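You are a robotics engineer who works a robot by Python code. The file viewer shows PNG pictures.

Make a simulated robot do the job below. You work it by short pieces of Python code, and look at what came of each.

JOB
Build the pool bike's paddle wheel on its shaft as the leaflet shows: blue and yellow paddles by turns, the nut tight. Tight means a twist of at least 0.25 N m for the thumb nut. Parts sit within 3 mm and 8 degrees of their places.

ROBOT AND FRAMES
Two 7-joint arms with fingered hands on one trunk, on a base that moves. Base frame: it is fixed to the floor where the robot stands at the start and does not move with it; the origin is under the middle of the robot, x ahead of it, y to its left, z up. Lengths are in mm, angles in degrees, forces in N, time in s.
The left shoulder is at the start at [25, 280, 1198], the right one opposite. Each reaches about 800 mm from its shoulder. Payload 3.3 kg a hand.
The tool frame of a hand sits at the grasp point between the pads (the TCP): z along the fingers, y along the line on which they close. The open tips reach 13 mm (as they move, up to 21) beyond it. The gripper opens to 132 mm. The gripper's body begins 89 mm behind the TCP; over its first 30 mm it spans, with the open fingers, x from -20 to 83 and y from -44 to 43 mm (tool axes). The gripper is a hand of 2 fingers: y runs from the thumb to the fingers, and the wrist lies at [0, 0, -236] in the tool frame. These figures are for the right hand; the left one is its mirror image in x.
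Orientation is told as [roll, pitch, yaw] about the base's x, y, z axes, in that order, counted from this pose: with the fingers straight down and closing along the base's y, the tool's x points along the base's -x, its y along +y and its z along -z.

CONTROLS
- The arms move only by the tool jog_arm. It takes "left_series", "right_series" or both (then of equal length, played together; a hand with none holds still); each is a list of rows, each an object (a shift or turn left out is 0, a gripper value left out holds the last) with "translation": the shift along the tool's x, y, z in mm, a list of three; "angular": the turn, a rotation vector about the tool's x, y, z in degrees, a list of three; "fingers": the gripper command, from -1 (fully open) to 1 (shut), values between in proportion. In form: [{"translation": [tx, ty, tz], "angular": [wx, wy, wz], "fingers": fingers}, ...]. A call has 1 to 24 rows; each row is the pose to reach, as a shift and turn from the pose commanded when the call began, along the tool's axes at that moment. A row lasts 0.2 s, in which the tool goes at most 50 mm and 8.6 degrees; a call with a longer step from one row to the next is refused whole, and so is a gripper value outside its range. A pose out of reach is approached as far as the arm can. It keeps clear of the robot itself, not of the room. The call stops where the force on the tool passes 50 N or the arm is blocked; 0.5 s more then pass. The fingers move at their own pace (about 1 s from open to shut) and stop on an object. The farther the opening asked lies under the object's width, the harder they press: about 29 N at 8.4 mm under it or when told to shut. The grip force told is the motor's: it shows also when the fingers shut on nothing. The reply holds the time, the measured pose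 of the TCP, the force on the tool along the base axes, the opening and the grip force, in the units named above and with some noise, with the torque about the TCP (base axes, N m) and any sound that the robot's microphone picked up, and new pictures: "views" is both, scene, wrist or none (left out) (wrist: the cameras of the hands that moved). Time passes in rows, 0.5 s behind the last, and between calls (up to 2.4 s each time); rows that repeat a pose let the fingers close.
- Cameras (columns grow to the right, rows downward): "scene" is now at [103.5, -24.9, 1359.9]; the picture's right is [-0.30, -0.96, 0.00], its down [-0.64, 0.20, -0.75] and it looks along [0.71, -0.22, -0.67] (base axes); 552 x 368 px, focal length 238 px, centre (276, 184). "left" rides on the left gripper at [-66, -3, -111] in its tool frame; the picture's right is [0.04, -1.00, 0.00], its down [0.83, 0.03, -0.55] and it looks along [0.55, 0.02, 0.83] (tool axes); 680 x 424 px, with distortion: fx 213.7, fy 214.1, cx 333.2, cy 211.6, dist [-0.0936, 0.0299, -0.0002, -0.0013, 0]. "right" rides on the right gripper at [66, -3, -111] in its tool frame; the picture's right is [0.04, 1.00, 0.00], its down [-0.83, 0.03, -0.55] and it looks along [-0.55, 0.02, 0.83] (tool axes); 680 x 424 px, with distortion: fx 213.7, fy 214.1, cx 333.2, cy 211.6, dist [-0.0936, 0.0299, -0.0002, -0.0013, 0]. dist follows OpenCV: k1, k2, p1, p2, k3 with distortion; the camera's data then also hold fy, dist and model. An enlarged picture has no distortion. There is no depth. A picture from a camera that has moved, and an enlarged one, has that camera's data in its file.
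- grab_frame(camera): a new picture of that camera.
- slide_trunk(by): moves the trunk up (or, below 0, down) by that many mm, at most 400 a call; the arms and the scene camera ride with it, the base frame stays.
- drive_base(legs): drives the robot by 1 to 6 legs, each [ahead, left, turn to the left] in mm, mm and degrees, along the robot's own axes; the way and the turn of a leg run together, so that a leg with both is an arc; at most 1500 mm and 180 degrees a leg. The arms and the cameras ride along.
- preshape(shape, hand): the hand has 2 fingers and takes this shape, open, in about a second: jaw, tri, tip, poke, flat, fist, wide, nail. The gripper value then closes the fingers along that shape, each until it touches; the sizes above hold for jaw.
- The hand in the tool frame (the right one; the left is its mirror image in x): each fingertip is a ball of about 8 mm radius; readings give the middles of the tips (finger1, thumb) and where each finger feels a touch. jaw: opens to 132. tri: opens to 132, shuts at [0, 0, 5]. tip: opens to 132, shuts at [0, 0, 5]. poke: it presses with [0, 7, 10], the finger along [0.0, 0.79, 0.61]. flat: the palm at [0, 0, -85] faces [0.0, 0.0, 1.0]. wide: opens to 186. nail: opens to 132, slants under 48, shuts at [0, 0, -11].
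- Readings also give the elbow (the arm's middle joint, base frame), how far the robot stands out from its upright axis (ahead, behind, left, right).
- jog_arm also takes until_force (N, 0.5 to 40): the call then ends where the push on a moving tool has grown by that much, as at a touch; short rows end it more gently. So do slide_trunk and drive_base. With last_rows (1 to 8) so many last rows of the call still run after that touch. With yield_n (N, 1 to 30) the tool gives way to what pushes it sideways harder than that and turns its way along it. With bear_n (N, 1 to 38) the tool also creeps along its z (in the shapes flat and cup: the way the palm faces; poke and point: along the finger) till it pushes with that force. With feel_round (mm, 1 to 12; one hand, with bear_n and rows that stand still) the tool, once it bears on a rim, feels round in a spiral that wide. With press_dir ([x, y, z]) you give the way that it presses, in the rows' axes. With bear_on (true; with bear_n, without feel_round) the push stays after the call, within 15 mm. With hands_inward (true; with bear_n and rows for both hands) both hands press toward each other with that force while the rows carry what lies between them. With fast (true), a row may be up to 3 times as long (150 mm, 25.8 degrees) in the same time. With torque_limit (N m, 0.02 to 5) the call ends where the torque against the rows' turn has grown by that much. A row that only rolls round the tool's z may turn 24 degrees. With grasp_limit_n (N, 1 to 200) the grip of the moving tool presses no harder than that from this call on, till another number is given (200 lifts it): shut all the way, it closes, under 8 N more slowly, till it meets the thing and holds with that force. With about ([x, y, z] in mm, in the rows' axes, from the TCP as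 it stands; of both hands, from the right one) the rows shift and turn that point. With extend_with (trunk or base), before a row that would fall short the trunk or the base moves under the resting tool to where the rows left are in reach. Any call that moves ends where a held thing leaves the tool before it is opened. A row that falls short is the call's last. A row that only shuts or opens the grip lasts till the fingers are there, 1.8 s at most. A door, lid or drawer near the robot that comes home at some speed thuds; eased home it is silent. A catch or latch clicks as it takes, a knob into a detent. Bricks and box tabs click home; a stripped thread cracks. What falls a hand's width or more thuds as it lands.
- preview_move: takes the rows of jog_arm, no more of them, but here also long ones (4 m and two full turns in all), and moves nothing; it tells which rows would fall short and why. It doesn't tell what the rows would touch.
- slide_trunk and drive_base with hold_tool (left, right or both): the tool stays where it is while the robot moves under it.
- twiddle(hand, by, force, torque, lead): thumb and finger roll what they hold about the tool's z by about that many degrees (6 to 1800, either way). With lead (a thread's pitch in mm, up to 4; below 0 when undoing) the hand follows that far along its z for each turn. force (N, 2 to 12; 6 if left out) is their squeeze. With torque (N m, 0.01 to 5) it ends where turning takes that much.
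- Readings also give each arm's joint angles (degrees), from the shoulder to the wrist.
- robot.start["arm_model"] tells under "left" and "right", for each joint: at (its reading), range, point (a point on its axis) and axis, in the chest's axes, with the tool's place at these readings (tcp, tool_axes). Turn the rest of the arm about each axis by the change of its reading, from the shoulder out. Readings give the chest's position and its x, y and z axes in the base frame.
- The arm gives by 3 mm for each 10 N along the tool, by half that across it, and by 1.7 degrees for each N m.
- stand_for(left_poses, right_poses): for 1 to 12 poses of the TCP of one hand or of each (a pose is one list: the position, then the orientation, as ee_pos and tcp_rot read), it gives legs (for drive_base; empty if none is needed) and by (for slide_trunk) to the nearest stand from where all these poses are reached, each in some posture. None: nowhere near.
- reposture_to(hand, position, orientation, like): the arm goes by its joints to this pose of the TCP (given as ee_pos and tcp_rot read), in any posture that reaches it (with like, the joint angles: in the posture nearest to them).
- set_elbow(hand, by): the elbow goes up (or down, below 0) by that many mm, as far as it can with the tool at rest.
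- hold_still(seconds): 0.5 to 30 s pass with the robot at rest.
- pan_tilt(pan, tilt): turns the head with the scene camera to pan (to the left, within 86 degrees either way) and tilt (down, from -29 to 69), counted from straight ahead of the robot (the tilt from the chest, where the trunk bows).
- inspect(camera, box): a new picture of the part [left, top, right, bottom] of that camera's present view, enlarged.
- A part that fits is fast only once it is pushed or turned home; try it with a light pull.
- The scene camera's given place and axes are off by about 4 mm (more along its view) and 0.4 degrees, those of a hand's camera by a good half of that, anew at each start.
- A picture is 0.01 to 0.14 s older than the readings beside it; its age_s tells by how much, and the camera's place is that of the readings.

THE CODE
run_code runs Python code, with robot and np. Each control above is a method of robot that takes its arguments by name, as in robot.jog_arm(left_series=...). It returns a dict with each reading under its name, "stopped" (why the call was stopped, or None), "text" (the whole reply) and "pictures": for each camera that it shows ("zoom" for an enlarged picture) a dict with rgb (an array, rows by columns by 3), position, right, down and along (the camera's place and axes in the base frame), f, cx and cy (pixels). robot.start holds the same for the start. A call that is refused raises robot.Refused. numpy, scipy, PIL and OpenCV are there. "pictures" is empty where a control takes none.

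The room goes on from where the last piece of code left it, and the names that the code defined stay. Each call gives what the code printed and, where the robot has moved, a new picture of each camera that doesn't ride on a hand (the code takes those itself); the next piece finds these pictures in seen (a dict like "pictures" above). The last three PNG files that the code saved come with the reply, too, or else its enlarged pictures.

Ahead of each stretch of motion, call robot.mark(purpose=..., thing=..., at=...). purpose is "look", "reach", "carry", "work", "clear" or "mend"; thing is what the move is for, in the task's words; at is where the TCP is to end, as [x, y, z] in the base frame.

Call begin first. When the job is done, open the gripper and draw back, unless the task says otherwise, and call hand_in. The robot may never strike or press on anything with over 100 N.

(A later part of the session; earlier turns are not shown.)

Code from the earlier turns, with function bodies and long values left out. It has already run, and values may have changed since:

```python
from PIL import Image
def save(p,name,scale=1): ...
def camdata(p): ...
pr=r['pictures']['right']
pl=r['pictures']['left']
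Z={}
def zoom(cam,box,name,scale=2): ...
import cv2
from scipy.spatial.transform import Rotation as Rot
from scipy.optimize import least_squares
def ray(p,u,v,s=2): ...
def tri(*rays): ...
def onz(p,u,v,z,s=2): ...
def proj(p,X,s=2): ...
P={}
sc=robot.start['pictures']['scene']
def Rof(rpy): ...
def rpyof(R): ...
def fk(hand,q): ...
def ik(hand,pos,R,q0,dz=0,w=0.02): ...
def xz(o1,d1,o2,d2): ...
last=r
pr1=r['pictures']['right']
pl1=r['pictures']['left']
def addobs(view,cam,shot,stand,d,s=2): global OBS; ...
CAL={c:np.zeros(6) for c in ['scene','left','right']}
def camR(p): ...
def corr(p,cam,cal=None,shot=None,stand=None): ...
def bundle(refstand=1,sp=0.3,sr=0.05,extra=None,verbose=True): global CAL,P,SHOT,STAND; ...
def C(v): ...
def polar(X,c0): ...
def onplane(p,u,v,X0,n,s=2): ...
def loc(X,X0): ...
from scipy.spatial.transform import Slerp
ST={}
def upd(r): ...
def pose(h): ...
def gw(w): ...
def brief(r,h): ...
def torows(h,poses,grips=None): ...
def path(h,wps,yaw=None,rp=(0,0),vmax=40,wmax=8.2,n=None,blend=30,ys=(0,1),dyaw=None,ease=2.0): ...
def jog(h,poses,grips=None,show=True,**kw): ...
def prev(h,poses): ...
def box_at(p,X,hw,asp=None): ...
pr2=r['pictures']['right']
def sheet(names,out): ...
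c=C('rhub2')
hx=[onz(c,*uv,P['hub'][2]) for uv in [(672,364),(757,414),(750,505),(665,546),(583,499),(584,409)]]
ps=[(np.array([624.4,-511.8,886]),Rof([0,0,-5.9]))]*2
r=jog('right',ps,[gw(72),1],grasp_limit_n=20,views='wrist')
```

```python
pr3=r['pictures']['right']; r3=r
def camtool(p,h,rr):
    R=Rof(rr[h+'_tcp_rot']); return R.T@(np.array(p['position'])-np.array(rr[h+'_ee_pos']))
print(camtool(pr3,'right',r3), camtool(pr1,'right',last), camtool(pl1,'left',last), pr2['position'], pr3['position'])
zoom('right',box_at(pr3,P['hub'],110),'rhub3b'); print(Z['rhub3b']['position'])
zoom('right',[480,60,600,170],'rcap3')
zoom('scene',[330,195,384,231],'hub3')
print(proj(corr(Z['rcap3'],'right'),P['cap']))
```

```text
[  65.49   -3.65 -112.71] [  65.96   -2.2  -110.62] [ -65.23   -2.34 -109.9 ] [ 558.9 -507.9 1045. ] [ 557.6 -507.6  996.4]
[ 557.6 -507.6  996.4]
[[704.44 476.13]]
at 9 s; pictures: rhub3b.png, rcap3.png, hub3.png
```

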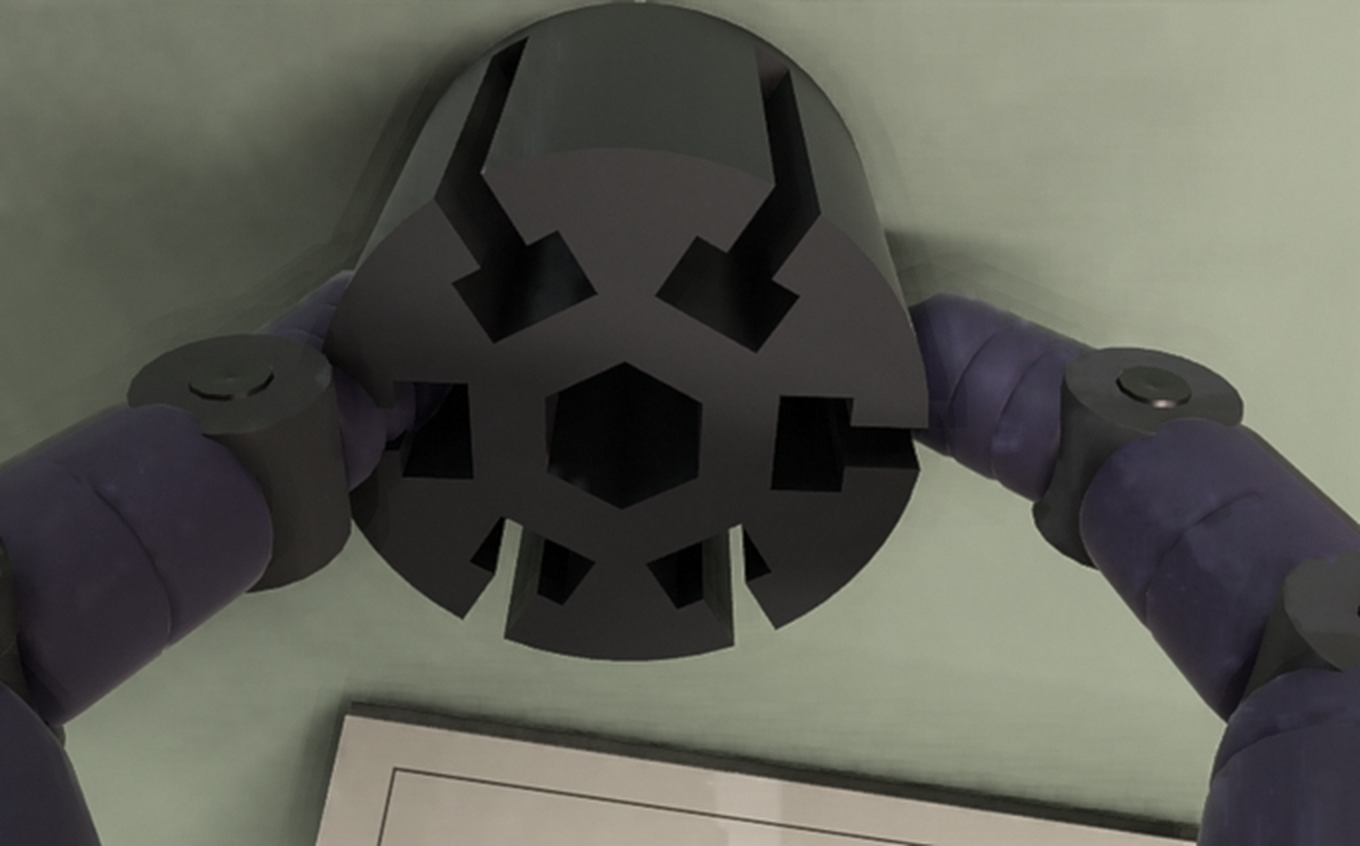

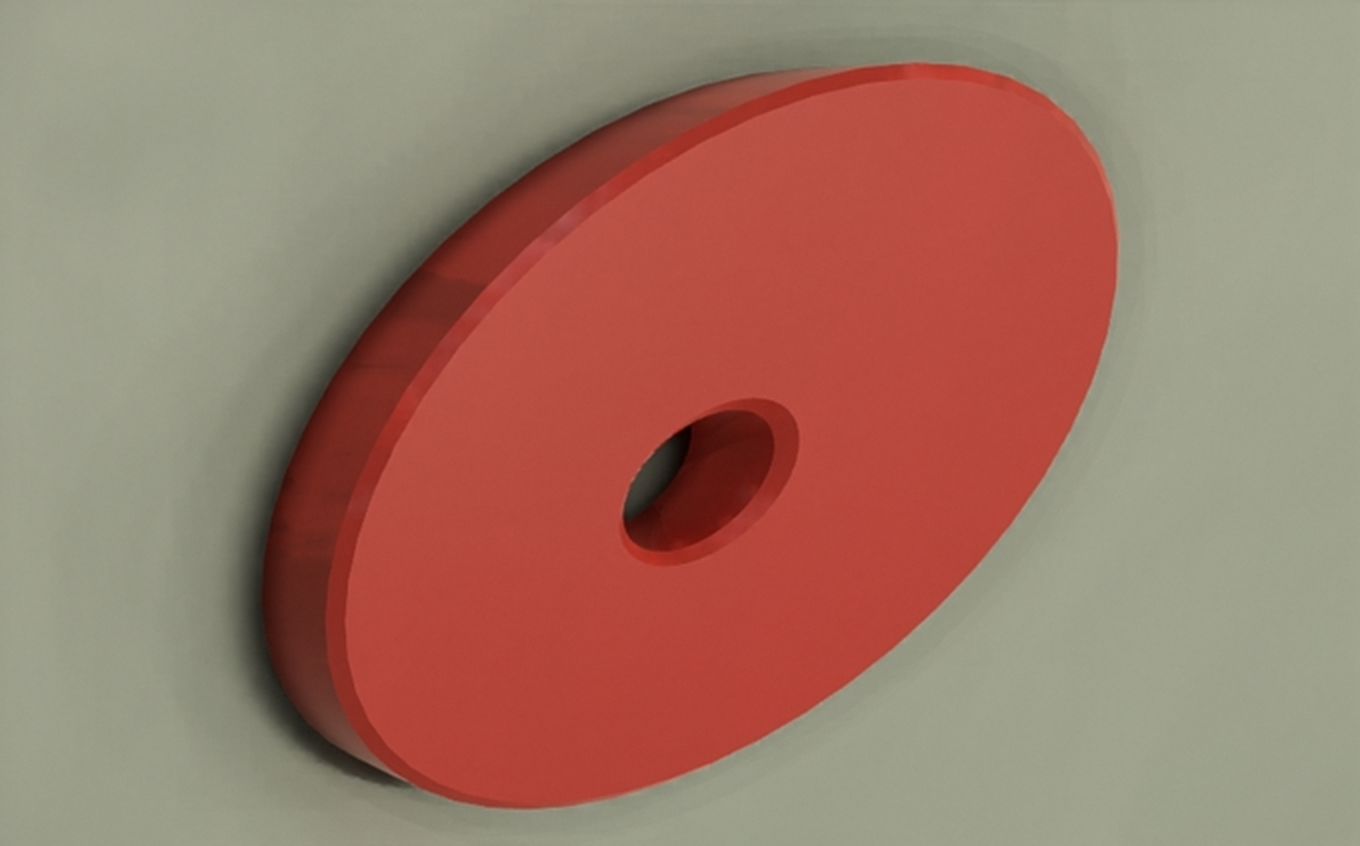

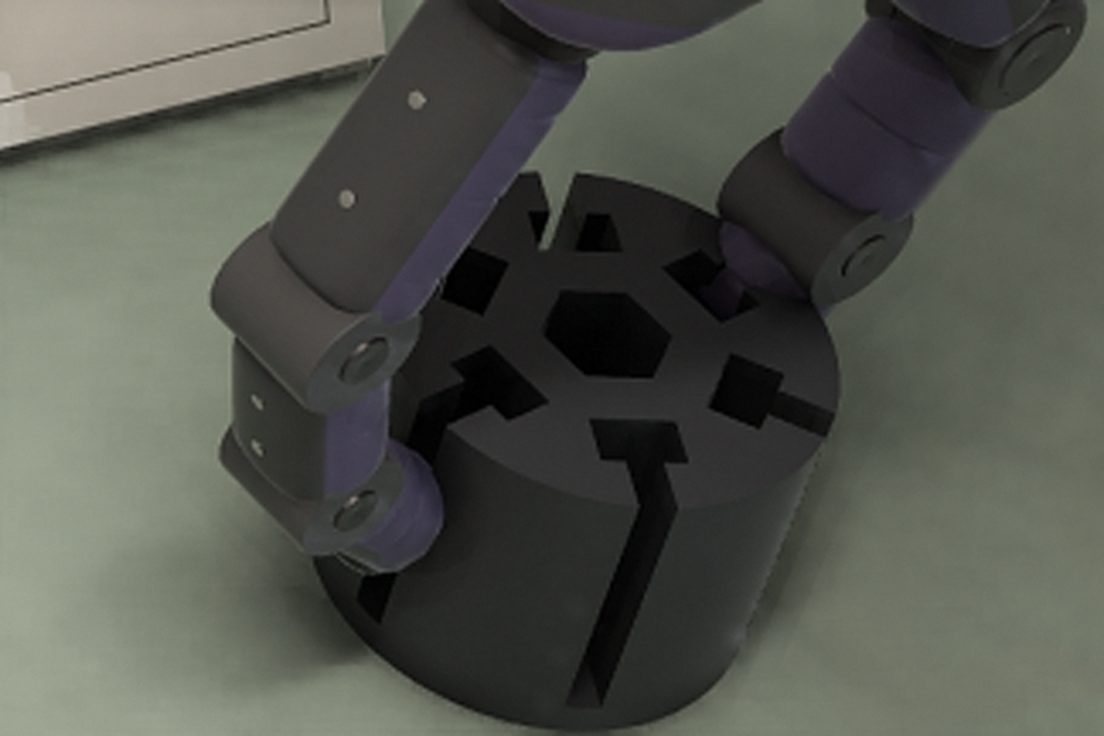

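```python
from scipy.ndimage import map_coordinates, gaussian_filter
PAIRS={'left':[(pl,robot.start),(pl1,last)],'right':[(pr,robot.start),(pr1,last),(pr3,r3),(pr2,{'right_ee_pos':[624.3,-513.0,934.3],'right_tcp_rot':[0,0.2,-6.2]})]}
PAIRS={h:[(camdata(p),{k:rr[h+'_'+k] for k in ('ee_pos','tcp_rot')}) for p,rr in v] for h,v in PAIRS.items()}
NOM={'right':np.array([66,-3,-111.]),'left':np.array([-66,-3,-111.])}
def mount(h):
    Rs=Rot.from_matrix([Rof(rr['tcp_rot']).T@camR(p) for p,rr in PAIRS[h]]).mean().as_matrix()
    ts=np.array([(camR(p)@Rs.T).T@(np.array(p['position'])-rr['ee_pos']) for p,rr in PAIRS[h]])
    return Rs,(ts.sum(0)+6*NOM[h])/(len(ts)+6)
MOUNT={h:mount(h) for h in PAIRS}
def toolof(p,h):
    Rs,t=MOUNT[h]; R=camR(p)@Rs.T; return np.array(p['position'])-R@t,R
PIC={}; PREC={}
def sync(h,r=None):
    p=robot.grab_frame(camera=h)['pictures'][h] if (r is None or h not in r['pictures']) else r['pictures'][h]
    if r is not None:
        PAIRS[h].append((camdata(p),{k:r[h+'_'+k] for k in ('ee_pos','tcp_rot')}))
    PIC[h]=p; PREC[h]=toolof(p,h); return p
def pose(h): return PREC[h][0].copy(),PREC[h][1].copy()
def jog(h,poses,grips=None,show=True,**kw):
    r=upd(robot.jog_arm(**{h+'_series':torows(h,poses,grips)},**kw)); sync(h,r)
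    if show: brief(r,h); print('  precise',PREC[h][0],rpyof(PREC[h][1]),'aim',np.array(poses[-1][0]))
    return r
sync('right'); sync('left'); print(PREC['right'][0],rpyof(PREC['right'][1]),toolof(pr2,'right')[0]); print(MOUNT)
def Rz(a): return Rot.from_euler('z',a,degrees=True).as_matrix()
def hub_edges(skip=()):
    E=[]; rh=8.5
    for k in range(6):
        Rk=Rz(60*k)
        E.append((Rk@[rh*.866,-rh/2,0],Rk@[rh*.866,rh/2,0]))
        if k in skip: continue
        pl_=[(28.9,2.4),(21.4,2.4),(21.4,5.4),(14.6,5.4),(14.6,-5.4),(21.4,-5.4),(21.4,-2.4),(28.9,-2.4)]
        for a,b in zip(pl_[:-1],pl_[1:]): E.append((Rk@[*a,0],Rk@[*b,0]))
    return E
def samples(E,step=0.8,trim=0.6):
    S=[];D=[]
    for a,b in E:
        a=np.array(a,float);b=np.array(b,float);L_=np.linalg.norm(b-a); n=max(1,int((L_-2*trim)/step))
        for t in (np.linspace(trim,L_-trim,n+1)): S.append(a+(b-a)*t/L_); D.append((b-a)/L_)
    return np.array(S),np.array(D)
def edgefit(cams,E,x0,free,place,rngs=(10,6,3,3),prior=None,chan=None,out=None,sig=1.0,mask=None):
    """place(x)->(R,t). cams: corrected pictures. fits x[free] to image edges"""
    S,D=samples(E); x=np.array(x0,float); free=list(free)
    ims=[gaussian_filter(np.sqrt(np.asarray(c['rgb'],float)+4),(sig,sig,0)) for c in cams]
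    def pr_(c,x):
        R,t=place(x); X=S@R.T+t; return proj(c,X,1),proj(c,X+0.1*D@R.T,1)
    for rg in rngs:
        M=[]
        for c,im in zip(cams,ims):
            u,u2=pr_(c,x); d=u2-u; d/=np.linalg.norm(d,axis=1)[:,None]; n=np.c_[-d[:,1],d[:,0]]
            ts=np.arange(-rg,rg+.01,.25); pts=u[:,None,:]+ts[None,:,None]*n[:,None,:]-0.5
            prof=np.stack([map_coordinates(im[...,k],[pts[...,1],pts[...,0]],order=1,mode='nearest') for k in range(3)],-1)
            g=np.linalg.norm(np.gradient(prof,axis=1),axis=-1)*4; i=(g*np.exp(-(ts/(1.5*rg))**2)).argmax(1); gm=g[np.arange(len(i)),i]
            H_,W_=im.shape[:2]; ok=(gm>0.12)&(i>0)&(i<len(ts)-1)&(u[:,0]>3)&(u[:,0]<W_-3)&(u[:,1]>3)&(u[:,1]<H_-3)
            M.append((u+ts[i][:,None]*n,n,ok,np.minimum(1,gm/0.5)))
        def f(y):
            xx=x.copy(); xx[free]=y; res=[(((pr_(c,xx)[0]-m[0])*m[1]).sum(1)*m[3])[m[2]] for c,m in zip(cams,M)]
            if prior is not None: res.append(prior(xx))
            return np.concatenate(res)
        s=least_squares(f,x[free],loss='cauchy',f_scale=max(0.5,rg/6)); x[free]=s.x
    if out:
        tiles=[]
        for c,m in zip(cams,M):
            im=cv2.resize(np.clip(255*(np.asarray(c['rgb'])/255.)**0.7,0,255).astype(np.uint8),None,fx=2,fy=2,interpolation=cv2.INTER_CUBIC)
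            for (a,b),ok in zip(pr_(c,x)[0]*2,m[2]): cv2.circle(im,(int(a),int(b)),1,(0,255,0) if ok else (255,0,0),-1)
            tiles.append(im)
        W_=max(t.shape[1] for t in tiles); Image.fromarray(np.vstack([np.pad(t,((0,0),(0,W_-t.shape[1]),(0,0))) for t in tiles])).save(out)
    return x,float(np.median(np.abs(s.fun))),len(s.fun)
def place6(x): return Rot.from_euler('xyz',x[3:6],degrees=True).as_matrix(),x[:3]
x,e,n=edgefit([C('rhub2')],hub_edges(),[*P['hub'],0,0,24],[0,1,2,3,4,5],place6); print(x,e,n)
x,e,n=edgefit([C('rhub1'),C('hub1'),C('rhub2')],hub_edges(),[*P['hub'],0,0,24],[0,1,2,3,4,5],place6); print(x,e,n)
c=corr(Z['rhub3'],'right'); h0=onz(c,624,438,894.2)
x,e,n=edgefit([c],hub_edges(),[*h0,0,0,24],[0,1,2,3,4,5],place6,out='fit.png'); print(x,e,n)
p,R=pose('right'); print('in tool',R.T@(x[:3]-p))
```

```text
[ 623.97 -511.69  885.47] [-0.11 -0.15 -5.73] [ 624.84 -512.34  933.83]
{'left': (array([[ 0.04,  0.83,  0.55],
       [-1.  ,  0.03,  0.02],
       [ 0.  , -0.55,  0.83]]), array([ -65.97,   -2.82, -110.97])), 'right': (array([[ 0.04, -0.83, -0.55],
       [ 1.  ,  0.03,  0.02],
       [-0.  , -0.55,  0.83]]), array([  66.15,   -2.78, -111.1 ]))}
[ 624.34 -511.75  894.31    0.14    0.14   24.03] 0.24009202204296137 351
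[ 624.52 -511.8   894.18    0.02   -0.05   23.97] 0.24993232382940708 1055
[ 623.09 -516.74  896.06    0.3    -0.07   24.41] 0.24084777645059996 342
in tool [  0.34  -5.13 -10.59]
at 9 s; pictures: fit.png
```

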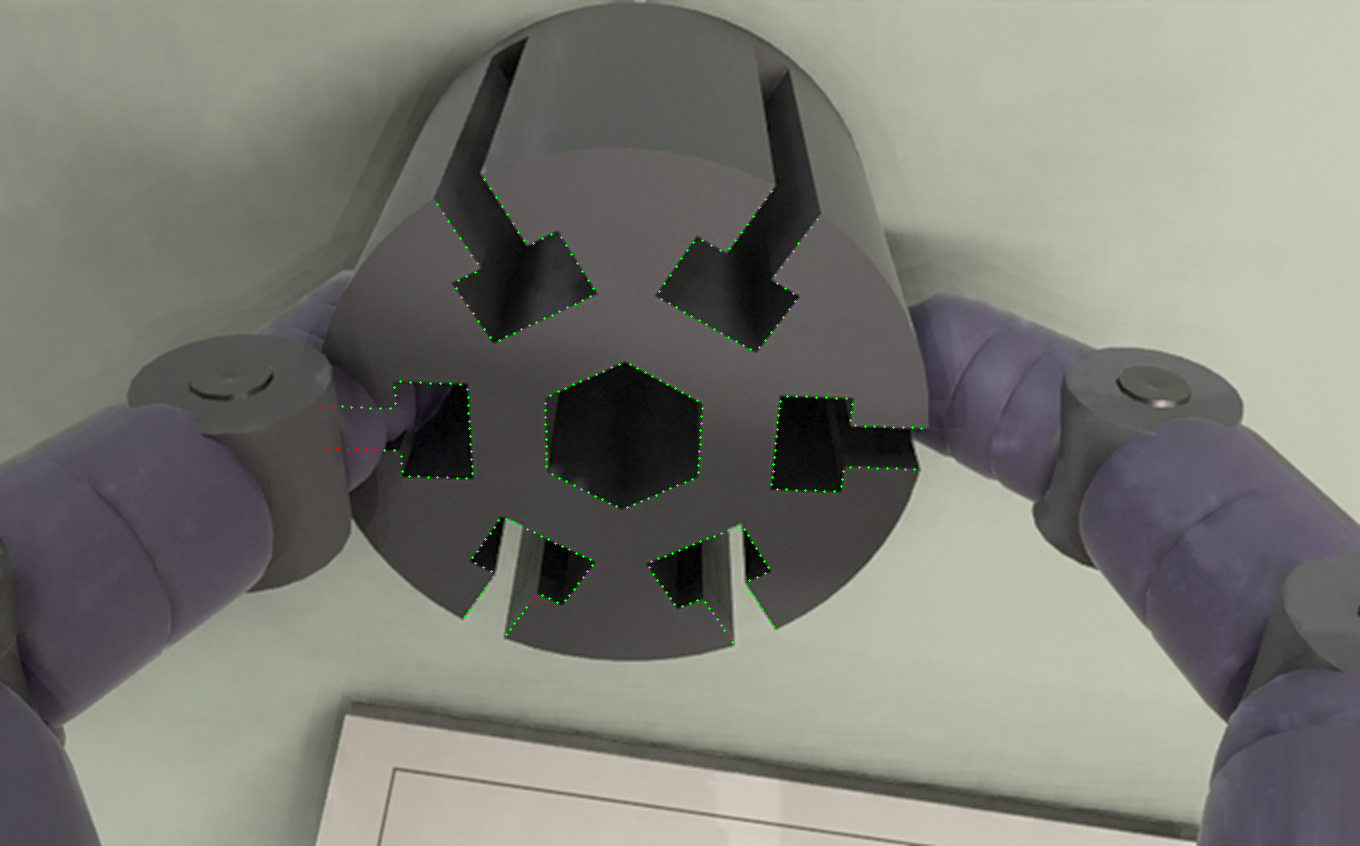

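```python
SH=P['tip'][:2].copy(); TH=np.degrees(np.arctan2(*( (P['BL']+P['BR']-P['FL']-P['FR'])[[1,0]]))); print(SH,TH)
def inhand(h,x):
    p,R=pose(h); Ro,to=place6(x); return R.T@Ro,R.T@(to-p)
def toolfor(ih,t,yaw,Ro=None):
    Ro=Rz(yaw) if Ro is None else Ro; R=Ro@ih[0].T; return np.array(t)-R@ih[1],R
IH=inhand('right',x)
pt,Rt=toolfor(IH,[*SH,1021],TH+30); print(pt,rpyof(Rt))
p0,_=pose('right')
robot.mark(purpose='carry',thing='hub',at=[float(pt[0]),float(pt[1]),924.])
e=rpyof(Rt)
ps=path('right',[[p0[0],p0[1],1025],[pt[0],pt[1],1025],pt],yaw=e[2],rp=e[:2],blend=90,vmax=40,ys=(0.15,0.95))
r=jog('right',ps,views='wrist'); save(r['pictures']['right'],'r4.png',1.5)
top=np.array([*SH,1021])
zoom('right',box_at(PIC['right'],top,110),'rhub4')
sc=robot.grab_frame(camera='scene')['pictures']['scene']
zoom('scene',box_at(corr(sc,'scene'),[*SH,985],66),'hub4')
```

```text
[ 652.97 -191.32] -16.09609902444413
[ 654.75 -186.56 1010.38] [ -0.4   -0.24 -16.24]
t 10.8 pos [627.3, -485.2, 1009.9] rot [0.1, -0.2, -8.0] F [-0.7, 0.0, -0.4] T [0.01, -0.02, 0.02] w 12.5 gf 0.2 stopped stopped in row 6 (right hand): the held thing left the tool; the commanded pose is now the measured one
  q [128.6, 31.9, -128.5, 88.0, -74.2, 31.1, 41.3] tips [[-0.3, 11.7, 5.5], [-0.5, -16.0, 4.0]]
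  | right joints allow a turn about the tool's z of: [130.0, -220.0]
  | stopped in row 6 (right hand): the held thing left the tool; the commanded pose is now the measured one
  precise [ 627.47 -484.56 1009.63] [ 0.06 -0.2  -8.14] aim [ 654.75 -186.56 1010.38]
Traceback (most recent call last):
  File "code24", line 14, in <module>
    zoom('right',box_at(PIC['right'],top,110),'rhub4')
    ~~~~^^^^^^^^^^^^^^^^^^^^^^^^^^^^^^^^^^^^^^^^^^^^^^
  File "code3", line 3, in zoom
    r=robot.inspect(camera=cam,box=[float(b) for b in box]); z=r['pictures']['zoom']; save(z,name+'.png',scale); Z[name]=z; return z
Refused: 1060.7996763377794 is not a number from 0 to 680
at 11 s; pictures: scene, r4.png
```

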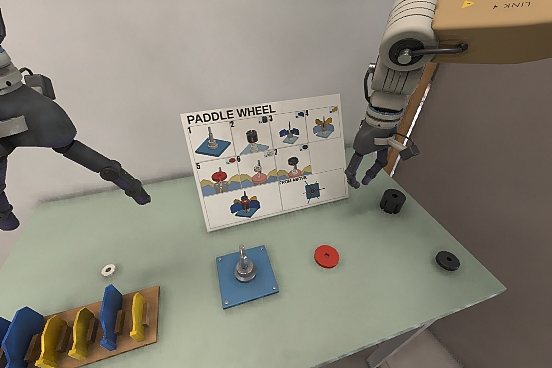

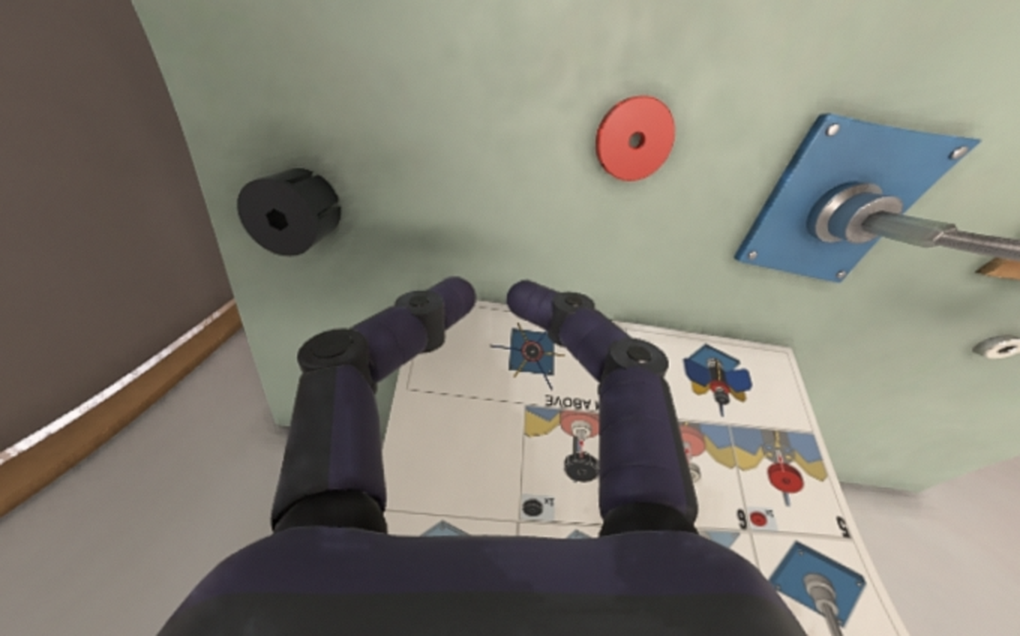

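```python
zoom('right',[145,105,245,180],'rhub5')
zoom('scene',[366,184,420,220],'hub5')
zoom('right',[480,65,680,200],'rshaft5')
```

```text
at 11 s; pictures: rhub5.png, hub5.png, rshaft5.png
```

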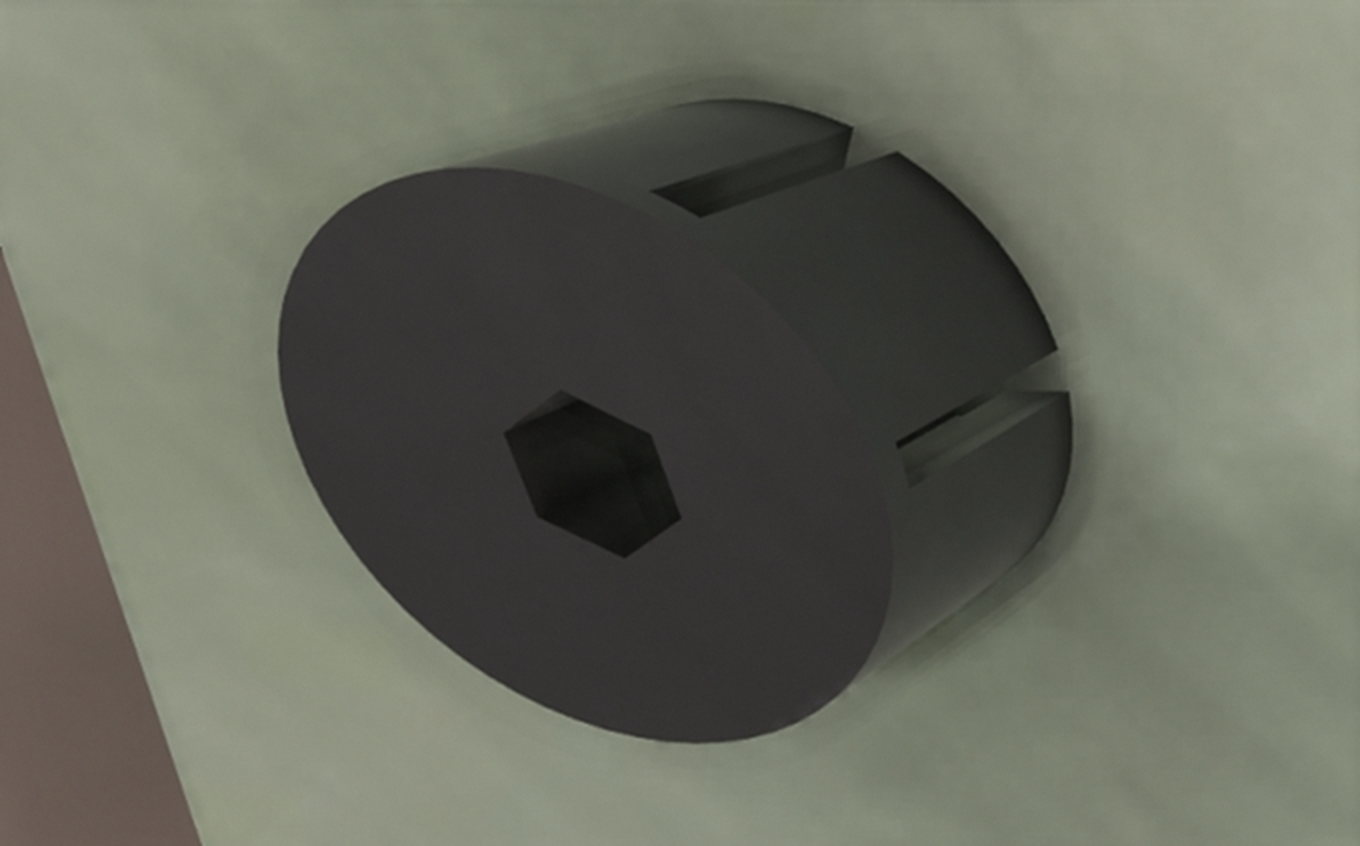

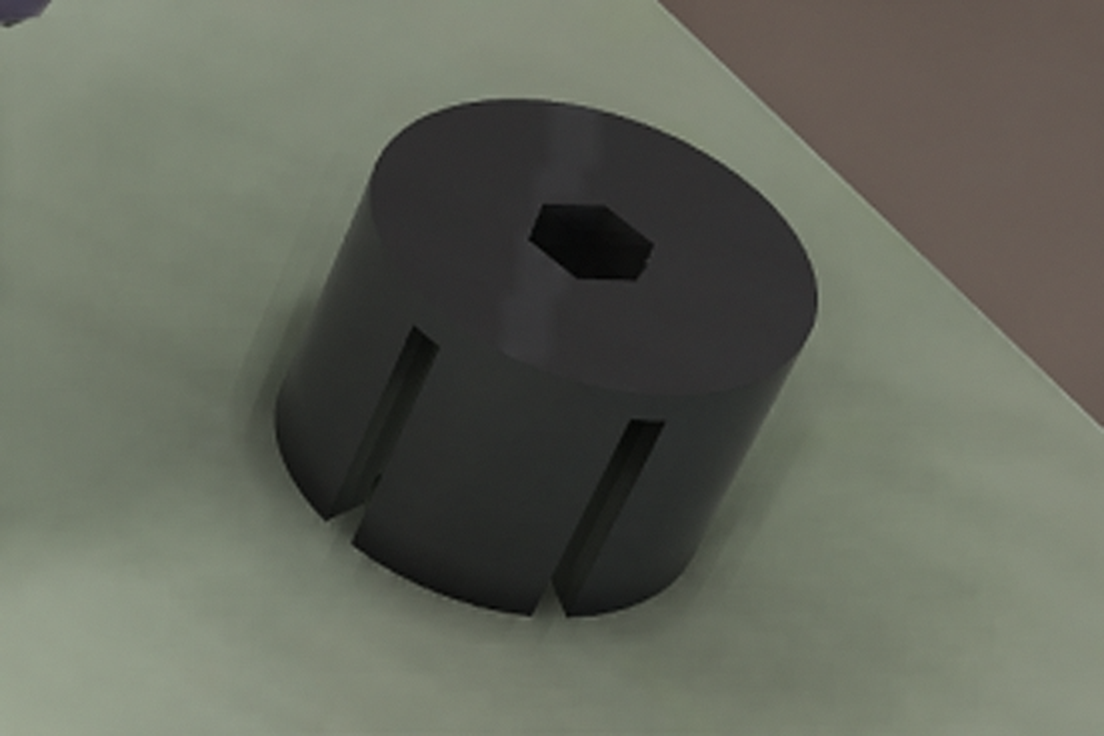

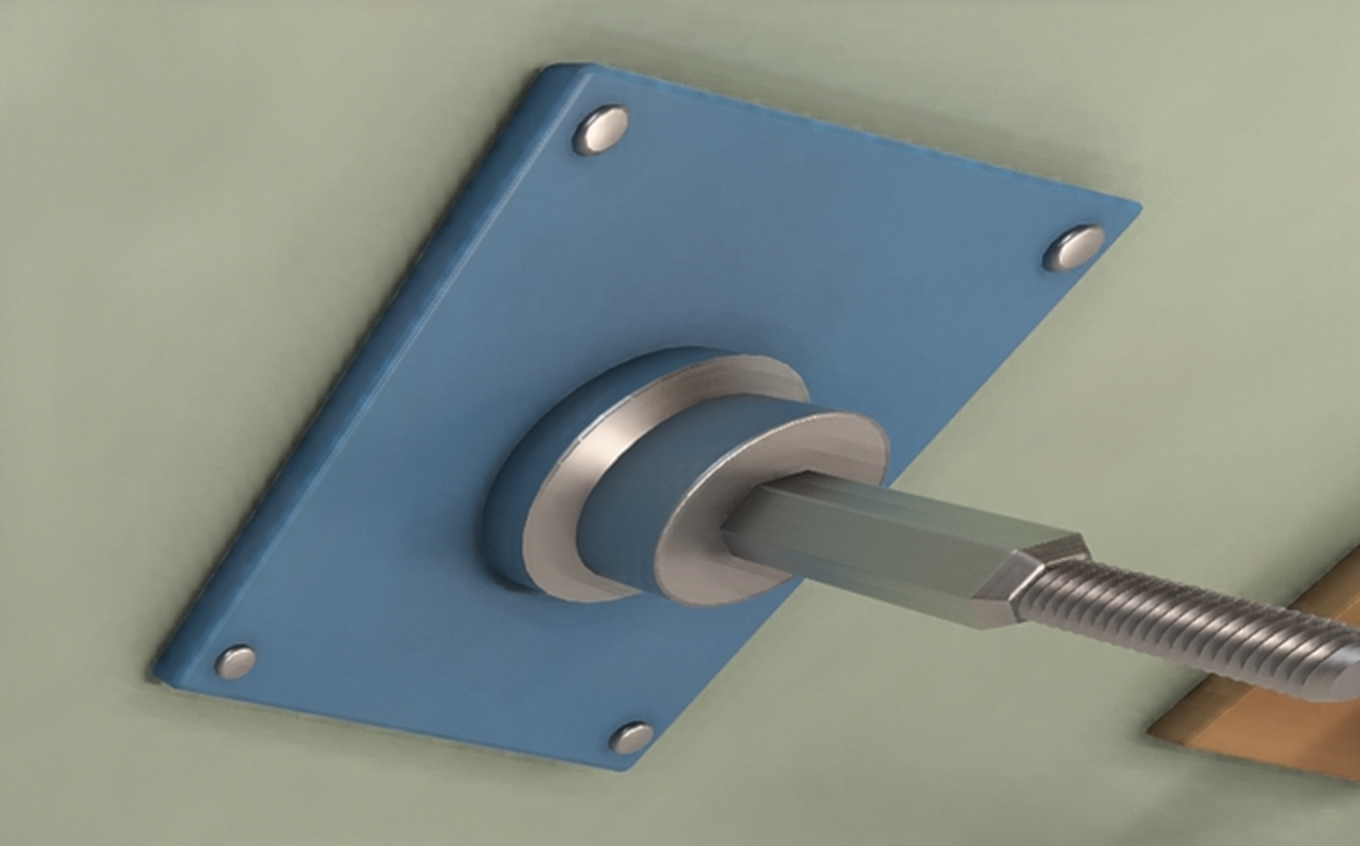

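```python
addobs('rshaft5','right','r5',1,dict(FR=(605,129),FL=(1079,247),BR=(238,662),BL=(635,738)))
addobs('rhub5','right','r5',1,dict(hubB=(593.5,475.5)))
addobs('hub5','scene','s1',1,dict(hubB=(591.5,242.5)))
bundle(verbose=False); print(P['hubB'],P['tip'],CAL)
def hexonly():
    return [(Rz(60*k)@[8.5*.866,-4.25,0],Rz(60*k)@[8.5*.866,4.25,0]) for k in range(6)]
def circle(rad,zz=0,n=48,a0=0,a1=360):
    A=np.radians(np.linspace(a0,a1,n+1)); Q=np.c_[rad*np.cos(A),rad*np.sin(A),np.full(n+1,zz)]; return list(zip(Q[:-1],Q[1:]))
print([polar(onz(C('rhub5'),*uv,P['hubB'][2]),P['hubB']) for uv in [(561,389),(652,435),(682,517),(625,558),(537,517),(504,433)]])
At=Rz(TH)@[1,0,0]; Lt=Rz(TH)@[0,1,0]
def tab(X): d=np.array(X)-[*SH,0]; return np.array([d@At,d@Lt,d[2]])
print('hub in table frame',tab(P['hubB']))
print('table edge',tab(onz(C('rhub5'),100,545,849.3)))
s1=corr(seen['scene'],'scene')
print('wall foot',[tab(onz(corr(robot.start['pictures']['scene'],'scene'),u,v,0,1)) for u,v in [(430,300),(470,365)]])
c5=corr(PIC['right'],'right')
print('door frame',tab(tri(ray(s1,432,75,1),ray(c5,60,450,1.5))[0]))
```

```text
[ 607.86 -643.73  894.77] [ 652.64 -191.37  964.81] {'scene': array([-2.81, -4.13,  0.35,  0.05,  0.04, -0.34]), 'left': array([-0.05, -0.7 ,  1.6 ,  0.17, -0.02, -0.01]), 'right': array([-0.13, -0.89, -1.85,  0.19,  0.15,  0.02])}
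[(np.float64(8.598981045949118), np.float64(173.44154237002607)), (np.float64(8.540740989866672), np.float64(112.97040296915873)), (np.float64(8.523516584124303), np.float64(54.80375650366688)), (np.float64(8.481422353131475), np.float64(-6.482086400571628)), (np.float64(8.621207537918096), np.float64(-66.45095739697713)), (np.float64(8.519644978666086), np.float64(-125.85523220364031))]
hub in table frame [  82.09 -447.18  894.77]
table edge [ 120.9  -538.89  849.3 ]
wall foot [array([ -21.49, -867.26,    0.  ]), array([-316.73, -906.86,    0.  ])]
door frame [-792.15  583.78 1547.19]
at 11 s; pictures: none, as the robot has not moved
```

```python
def Rx(a): return Rot.from_euler('x',a,degrees=True).as_matrix()
def track(hand,poses,q0):
    q=np.array(q0,float); out=[]
    for p,R in poses:
        q,e=ik(hand,p,R,q); out.append((np.round(q).astype(int).tolist(),round(e,1)))
    return out
def interp(a,b,n):
    sl=Slerp([0,1],Rot.from_matrix([a[1],b[1]])); return [(np.array(a[0])+(np.array(b[0])-np.array(a[0]))*t,sl(t).as_matrix()) for t in np.linspace(0,1,n+1)[1:]]
for a,zz in [(400,1080),(450,1100),(350,1100)]:
    print('handover',a,zz)
    A0=(np.array([462,-370,960.]),Rof([0,0,40])); A1=(np.array([a,0,zz]),Rx(90)@Rof([0,0,30]))
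    for o in track('right',[A0]+interp(A0,A1,3),ST['right_joint angles']): print('  R',o)
    B0=(np.array([377,158,1139.]),Rof([0,0,0])); B1=(np.array([a,10,zz]),Rx(-90)@Rof([0,0,30])); B2=(np.array([380,80,1010.]),Rof([0,0,90]))
    for o in track('left',interp(B0,B1,3)+interp(B1,B2,3),ST['left_joint angles']): print('  L',o)
print('paddles')
for th in [-90,30,150,-30,90,-150]:
    ps_=(th+180)%360; ps_=ps_-360 if ps_>300 else ps_
    p=[380+55*np.cos(np.radians(th)),80+55*np.sin(np.radians(th)),950]
    print(th,ps_,track('left',[(p,Rof([0,0,ps_]))],[120,-10,-120,70,-60,40,ps_-95]))
for l in (520,290): print(track('left',[([350,l,900],Rof([0,0,180]))],[120,20,-120,70,-60,40,60]))
```

```text
handover 400 1080
  R ([120, 32, -132, 76, -70, 29, 0], np.float64(0.0))
  R ([115, 43, -115, 84, -61, 41, 12], np.float64(0.0))
  R ([89, 50, -84, 96, -45, 38, 28], np.float64(0.0))
  R ([55, 37, -57, 101, -30, 28, 30], np.float64(0.0))
  L ([129, 30, -107, 94, -57, 48, -90], np.float64(0.0))
  L ([96, 44, -82, 101, -43, 36, -83], np.float64(0.0))
  L ([58, 40, -62, 102, -24, 30, -87], np.float64(0.0))
  L ([80, 46, -71, 120, -42, 3, -51], np.float64(0.0))
  L ([115, 29, -98, 116, -55, 8, -12], np.float64(0.0))
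  L ([129, 0, -117, 92, -62, 36, 2], np.float64(0.0))
handover 450 1100
  R ([120, 32, -132, 76, -70, 29, 0], np.float64(0.0))
  R ([116, 39, -118, 78, -61, 45, 10], np.float64(0.0))
  R ([94, 45, -88, 85, -46, 44, 26], np.float64(0.0))
  R ([64, 33, -61, 88, -30, 35, 31], np.float64(0.0))
  L ([130, 27, -110, 88, -57, 52, -93], np.float64(0.0))
  L ([100, 39, -86, 90, -44, 42, -86], np.float64(0.0))
  L ([67, 36, -66, 88, -24, 37, -86], np.float64(0.0))
  L ([84, 43, -74, 111, -41, 9, -53], np.float64(0.0))
  L ([116, 28, -98, 111, -55, 11, -15], np.float64(0.0))
  L ([129, 0, -117, 92, -62, 36, 2], np.float64(0.0))
handover 350 1100
  R ([120, 32, -132, 76, -70, 29, 0], np.float64(0.0))
  R ([117, 46, -114, 90, -62, 40, 15], np.float64(0.0))
  R ([88, 56, -80, 106, -45, 35, 34], np.float64(0.0))
  R ([49, 41, -50, 116, -31, 19, 35], np.float64(0.0))
  L ([130, 32, -105, 99, -57, 48, -87], np.float64(0.0))
  L ([95, 48, -78, 111, -43, 33, -77], np.float64(0.0))
  L ([50, 44, -52, 116, -28, 21, -84], np.float64(0.0))
  L ([81, 48, -71, 128, -42, 0, -45], np.float64(0.0))
  L ([117, 30, -97, 120, -55, 8, -8], np.float64(0.0))
  L ([129, 0, -117, 92, -62, 36, 2], np.float64(0.0))
paddles
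-90 90 [([118, -10, -117, 82, -62, 30, 3], np.float64(0.0))]
30 210 [([117, 2, -121, 81, -64, 30, 109], np.float64(0.0))]
150 -30 [([122, 8, -115, 111, -60, 21, -108], np.float64(0.0))]
-30 150 [([116, -9, -122, 71, -63, 35, 51], np.float64(0.0))]
90 270 [([106, 14, -98, 96, -84, 14, 172], np.float64(0.9))]
-150 30 [([121, -2, -113, 102, -60, 24, -46], np.float64(0.0))]
[([118, 67, -127, 89, -78, 10, 20], np.float64(0.0))]
[([115, 40, -123, 117, -67, 9, 73], np.float64(0.0))]
at 11 s; pictures: none, as the robot has not moved
```

```python
robot.mark(purpose='mend',thing='hub',at=[607.9,-643.7,884])
r=upd(robot.drive_base(legs=[[0,-122,0]])); print(r['robot x, y, heading'],r['stopped']); sync('right',r); sync('left',r); print(PREC['right'][0])
ps=path('right',[[607.9,-643.7,975],[607.9,-643.7,930]],yaw=23.7,blend=40,vmax=30)
r=jog('right',ps,[gw(80)]*len(ps),views='wrist'); save(PIC['right'],'r6.png',1.5)
zoom('right',box_at(PIC['right'],P['hubB'],75),'rhub6')
c=corr(Z['rhub6'],'right')
x,e,n=edgefit([c],hexonly()+circle(29,n=60),[*P['hubB'],0,0,23.7],[0,1,2,5],place6,rngs=(16,8,4,3),out='fit.png'); print(x,e,n)
```

```text
[264.8, -157.3, -16.8] None
[ 592.79 -600.94 1009.81]
t 14.8 pos [605.8, -641.2, 929.7] rot [0.1, 0.0, 23.6] F [0.8, -0.7, -0.1] T [0.02, 0.0, -0.05] w 79.3 gf 0.1 stopped None
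  q [116.1, 33.1, -131.7, 77.6, -67.0, 25.8, 2.0] tips [[-0.8, 48.5, 5.0], [0.0, -47.7, 5.2]]
  | right joints allow a turn about the tool's z of: [180.0, -180.0]
  precise [ 606.23 -641.73  928.4 ] [ 0.13 -0.08 23.65] aim [ 607.9 -643.7  930. ]
[ 606.8  -644.16  893.07    0.      0.     23.77] 0.014271100495744971 232
at 15 s; pictures: scene, r6.png, rhub6.png, fit.png
```

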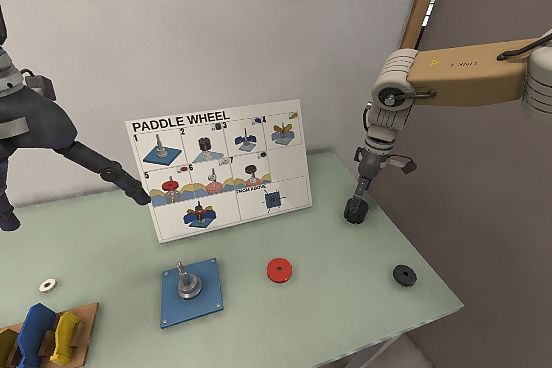

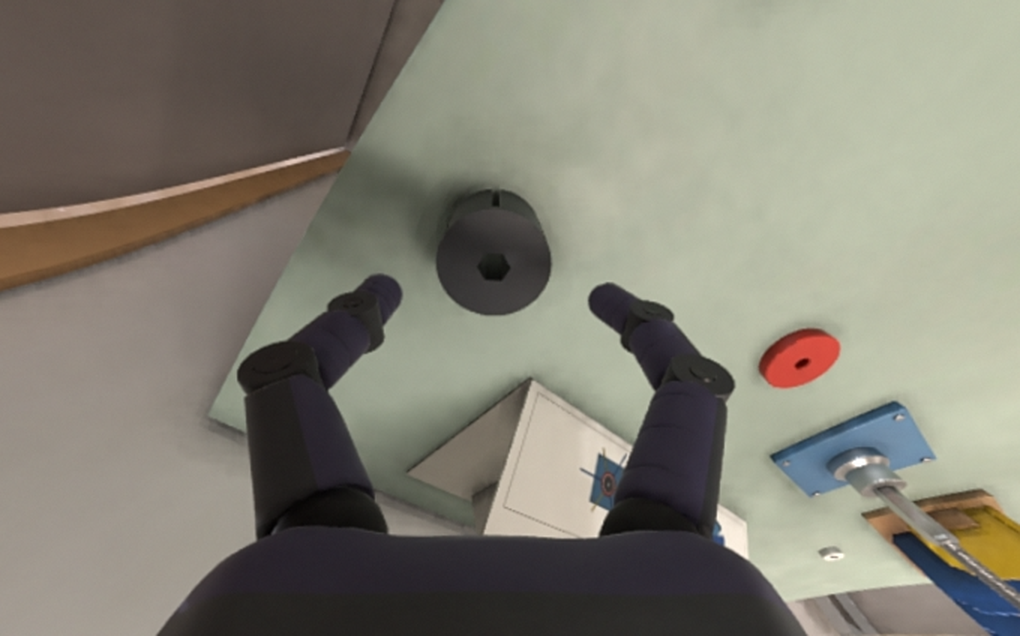

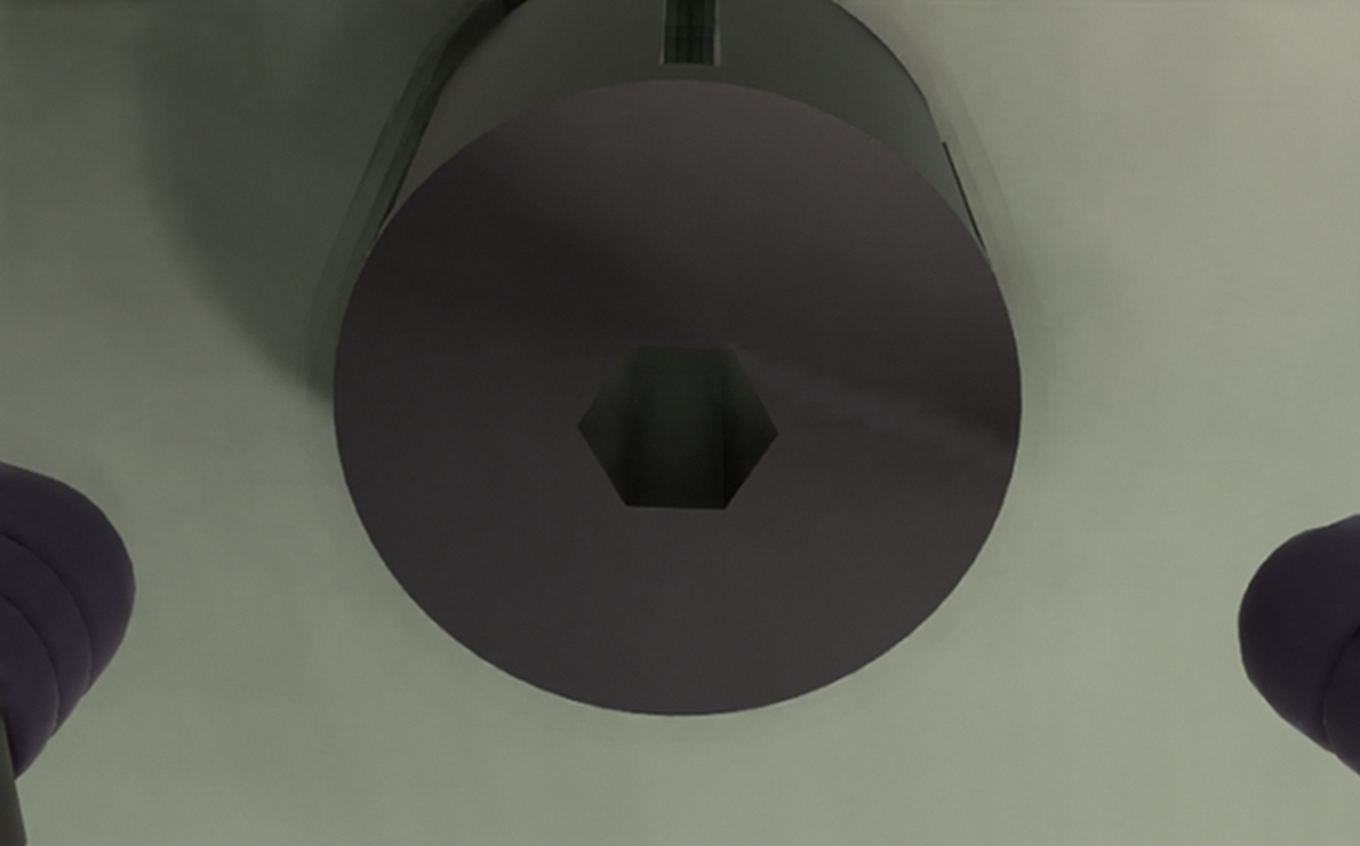

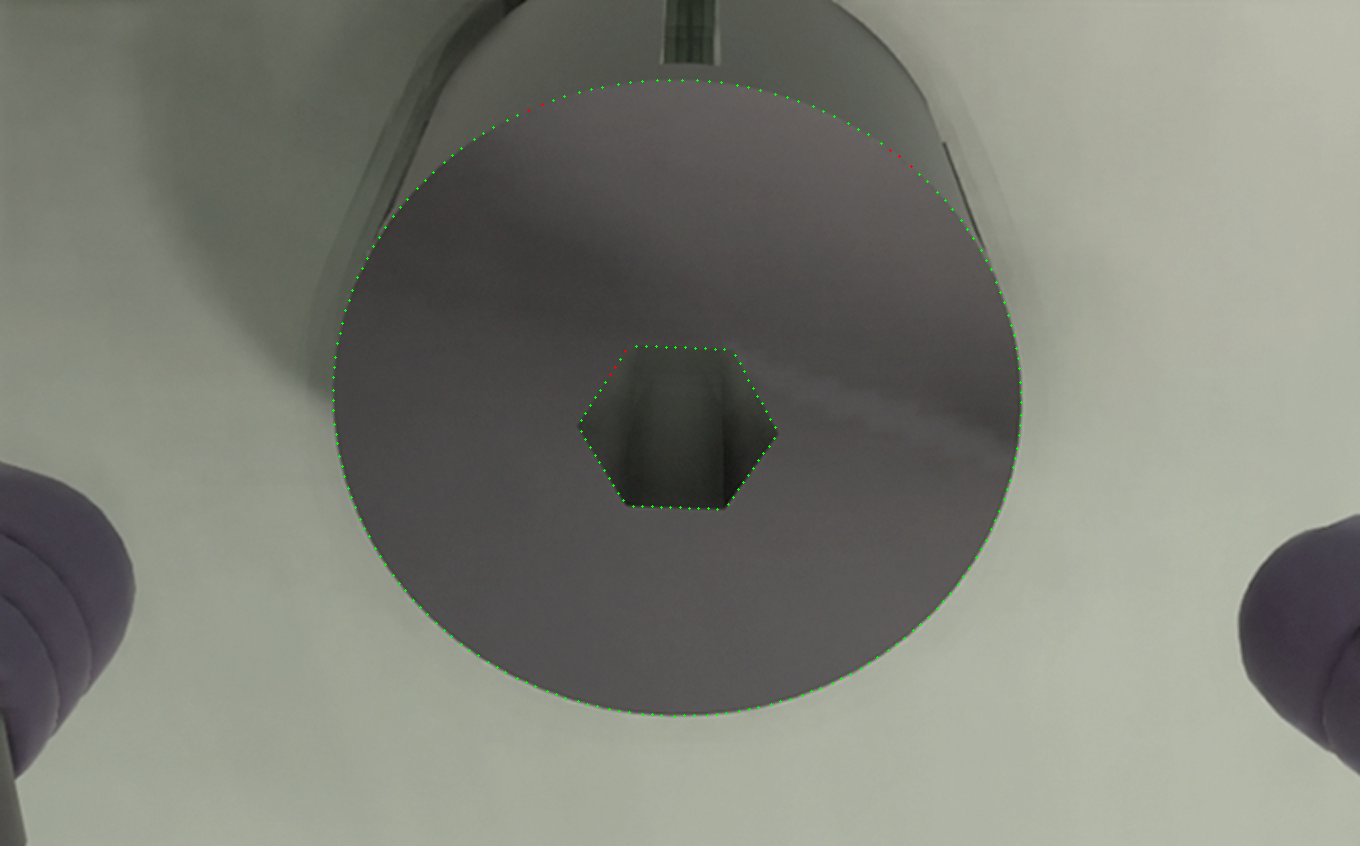

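```python
tg=np.array([606.9,-644.2,881.5])
ps=path('right',[tg],yaw=23.75,vmax=18)
r=jog('right',ps+[ps[-1]]*2,[gw(72)]*(len(ps)+1)+[1],grasp_limit_n=12,views='wrist'); save(PIC['right'],'r7.png',1.5)
zoom('right',box_at(PIC['right'],P['hubB'],110),'rhub7')
c=corr(Z['rhub7'],'right')
x,e,n=edgefit([c],hexonly()+circle(28.9,n=60),[606.9,-644.2,894,0,0,23.7],range(6),place6,rngs=(16,8,4,3),out='fit.png'); print(x,e,n); IH=inhand('right',x); print(IH[1])
```

```text
t 17.3 pos [607.8, -645.4, 884.0] rot [0.1, 0.1, 23.6] F [-0.8, -0.6, 0.3] T [0.01, -0.01, -0.02] w 52.5 gf 12.0 stopped None
  q [108.6, 33.8, -128.9, 75.1, -64.9, 21.0, 0.9] tips [[0.2, 35.2, 4.8], [0.6, -33.6, 5.4]]
  | left_mean force: [-0.22, -0.05, -0.07]
  | right_mean force: [-0.06, -0.04, 0.04]
  | right_touch: [[0.4, 29.8, 5.1], [-0.2, -27.8, 4.8]]
  | right joints allow a turn about the tool's z of: [180.0, -180.0]
  precise [ 608.64 -644.16  882.44] [ 0.19  0.06 23.62] aim [ 606.9 -644.2  881.5]
[ 608.02 -645.18  894.35    0.01    0.12   23.58] 0.00994320093752508 235
[  0.99  -0.64 -11.91]
at 17 s; pictures: scene, r7.png, rhub7.png, fit.png
```

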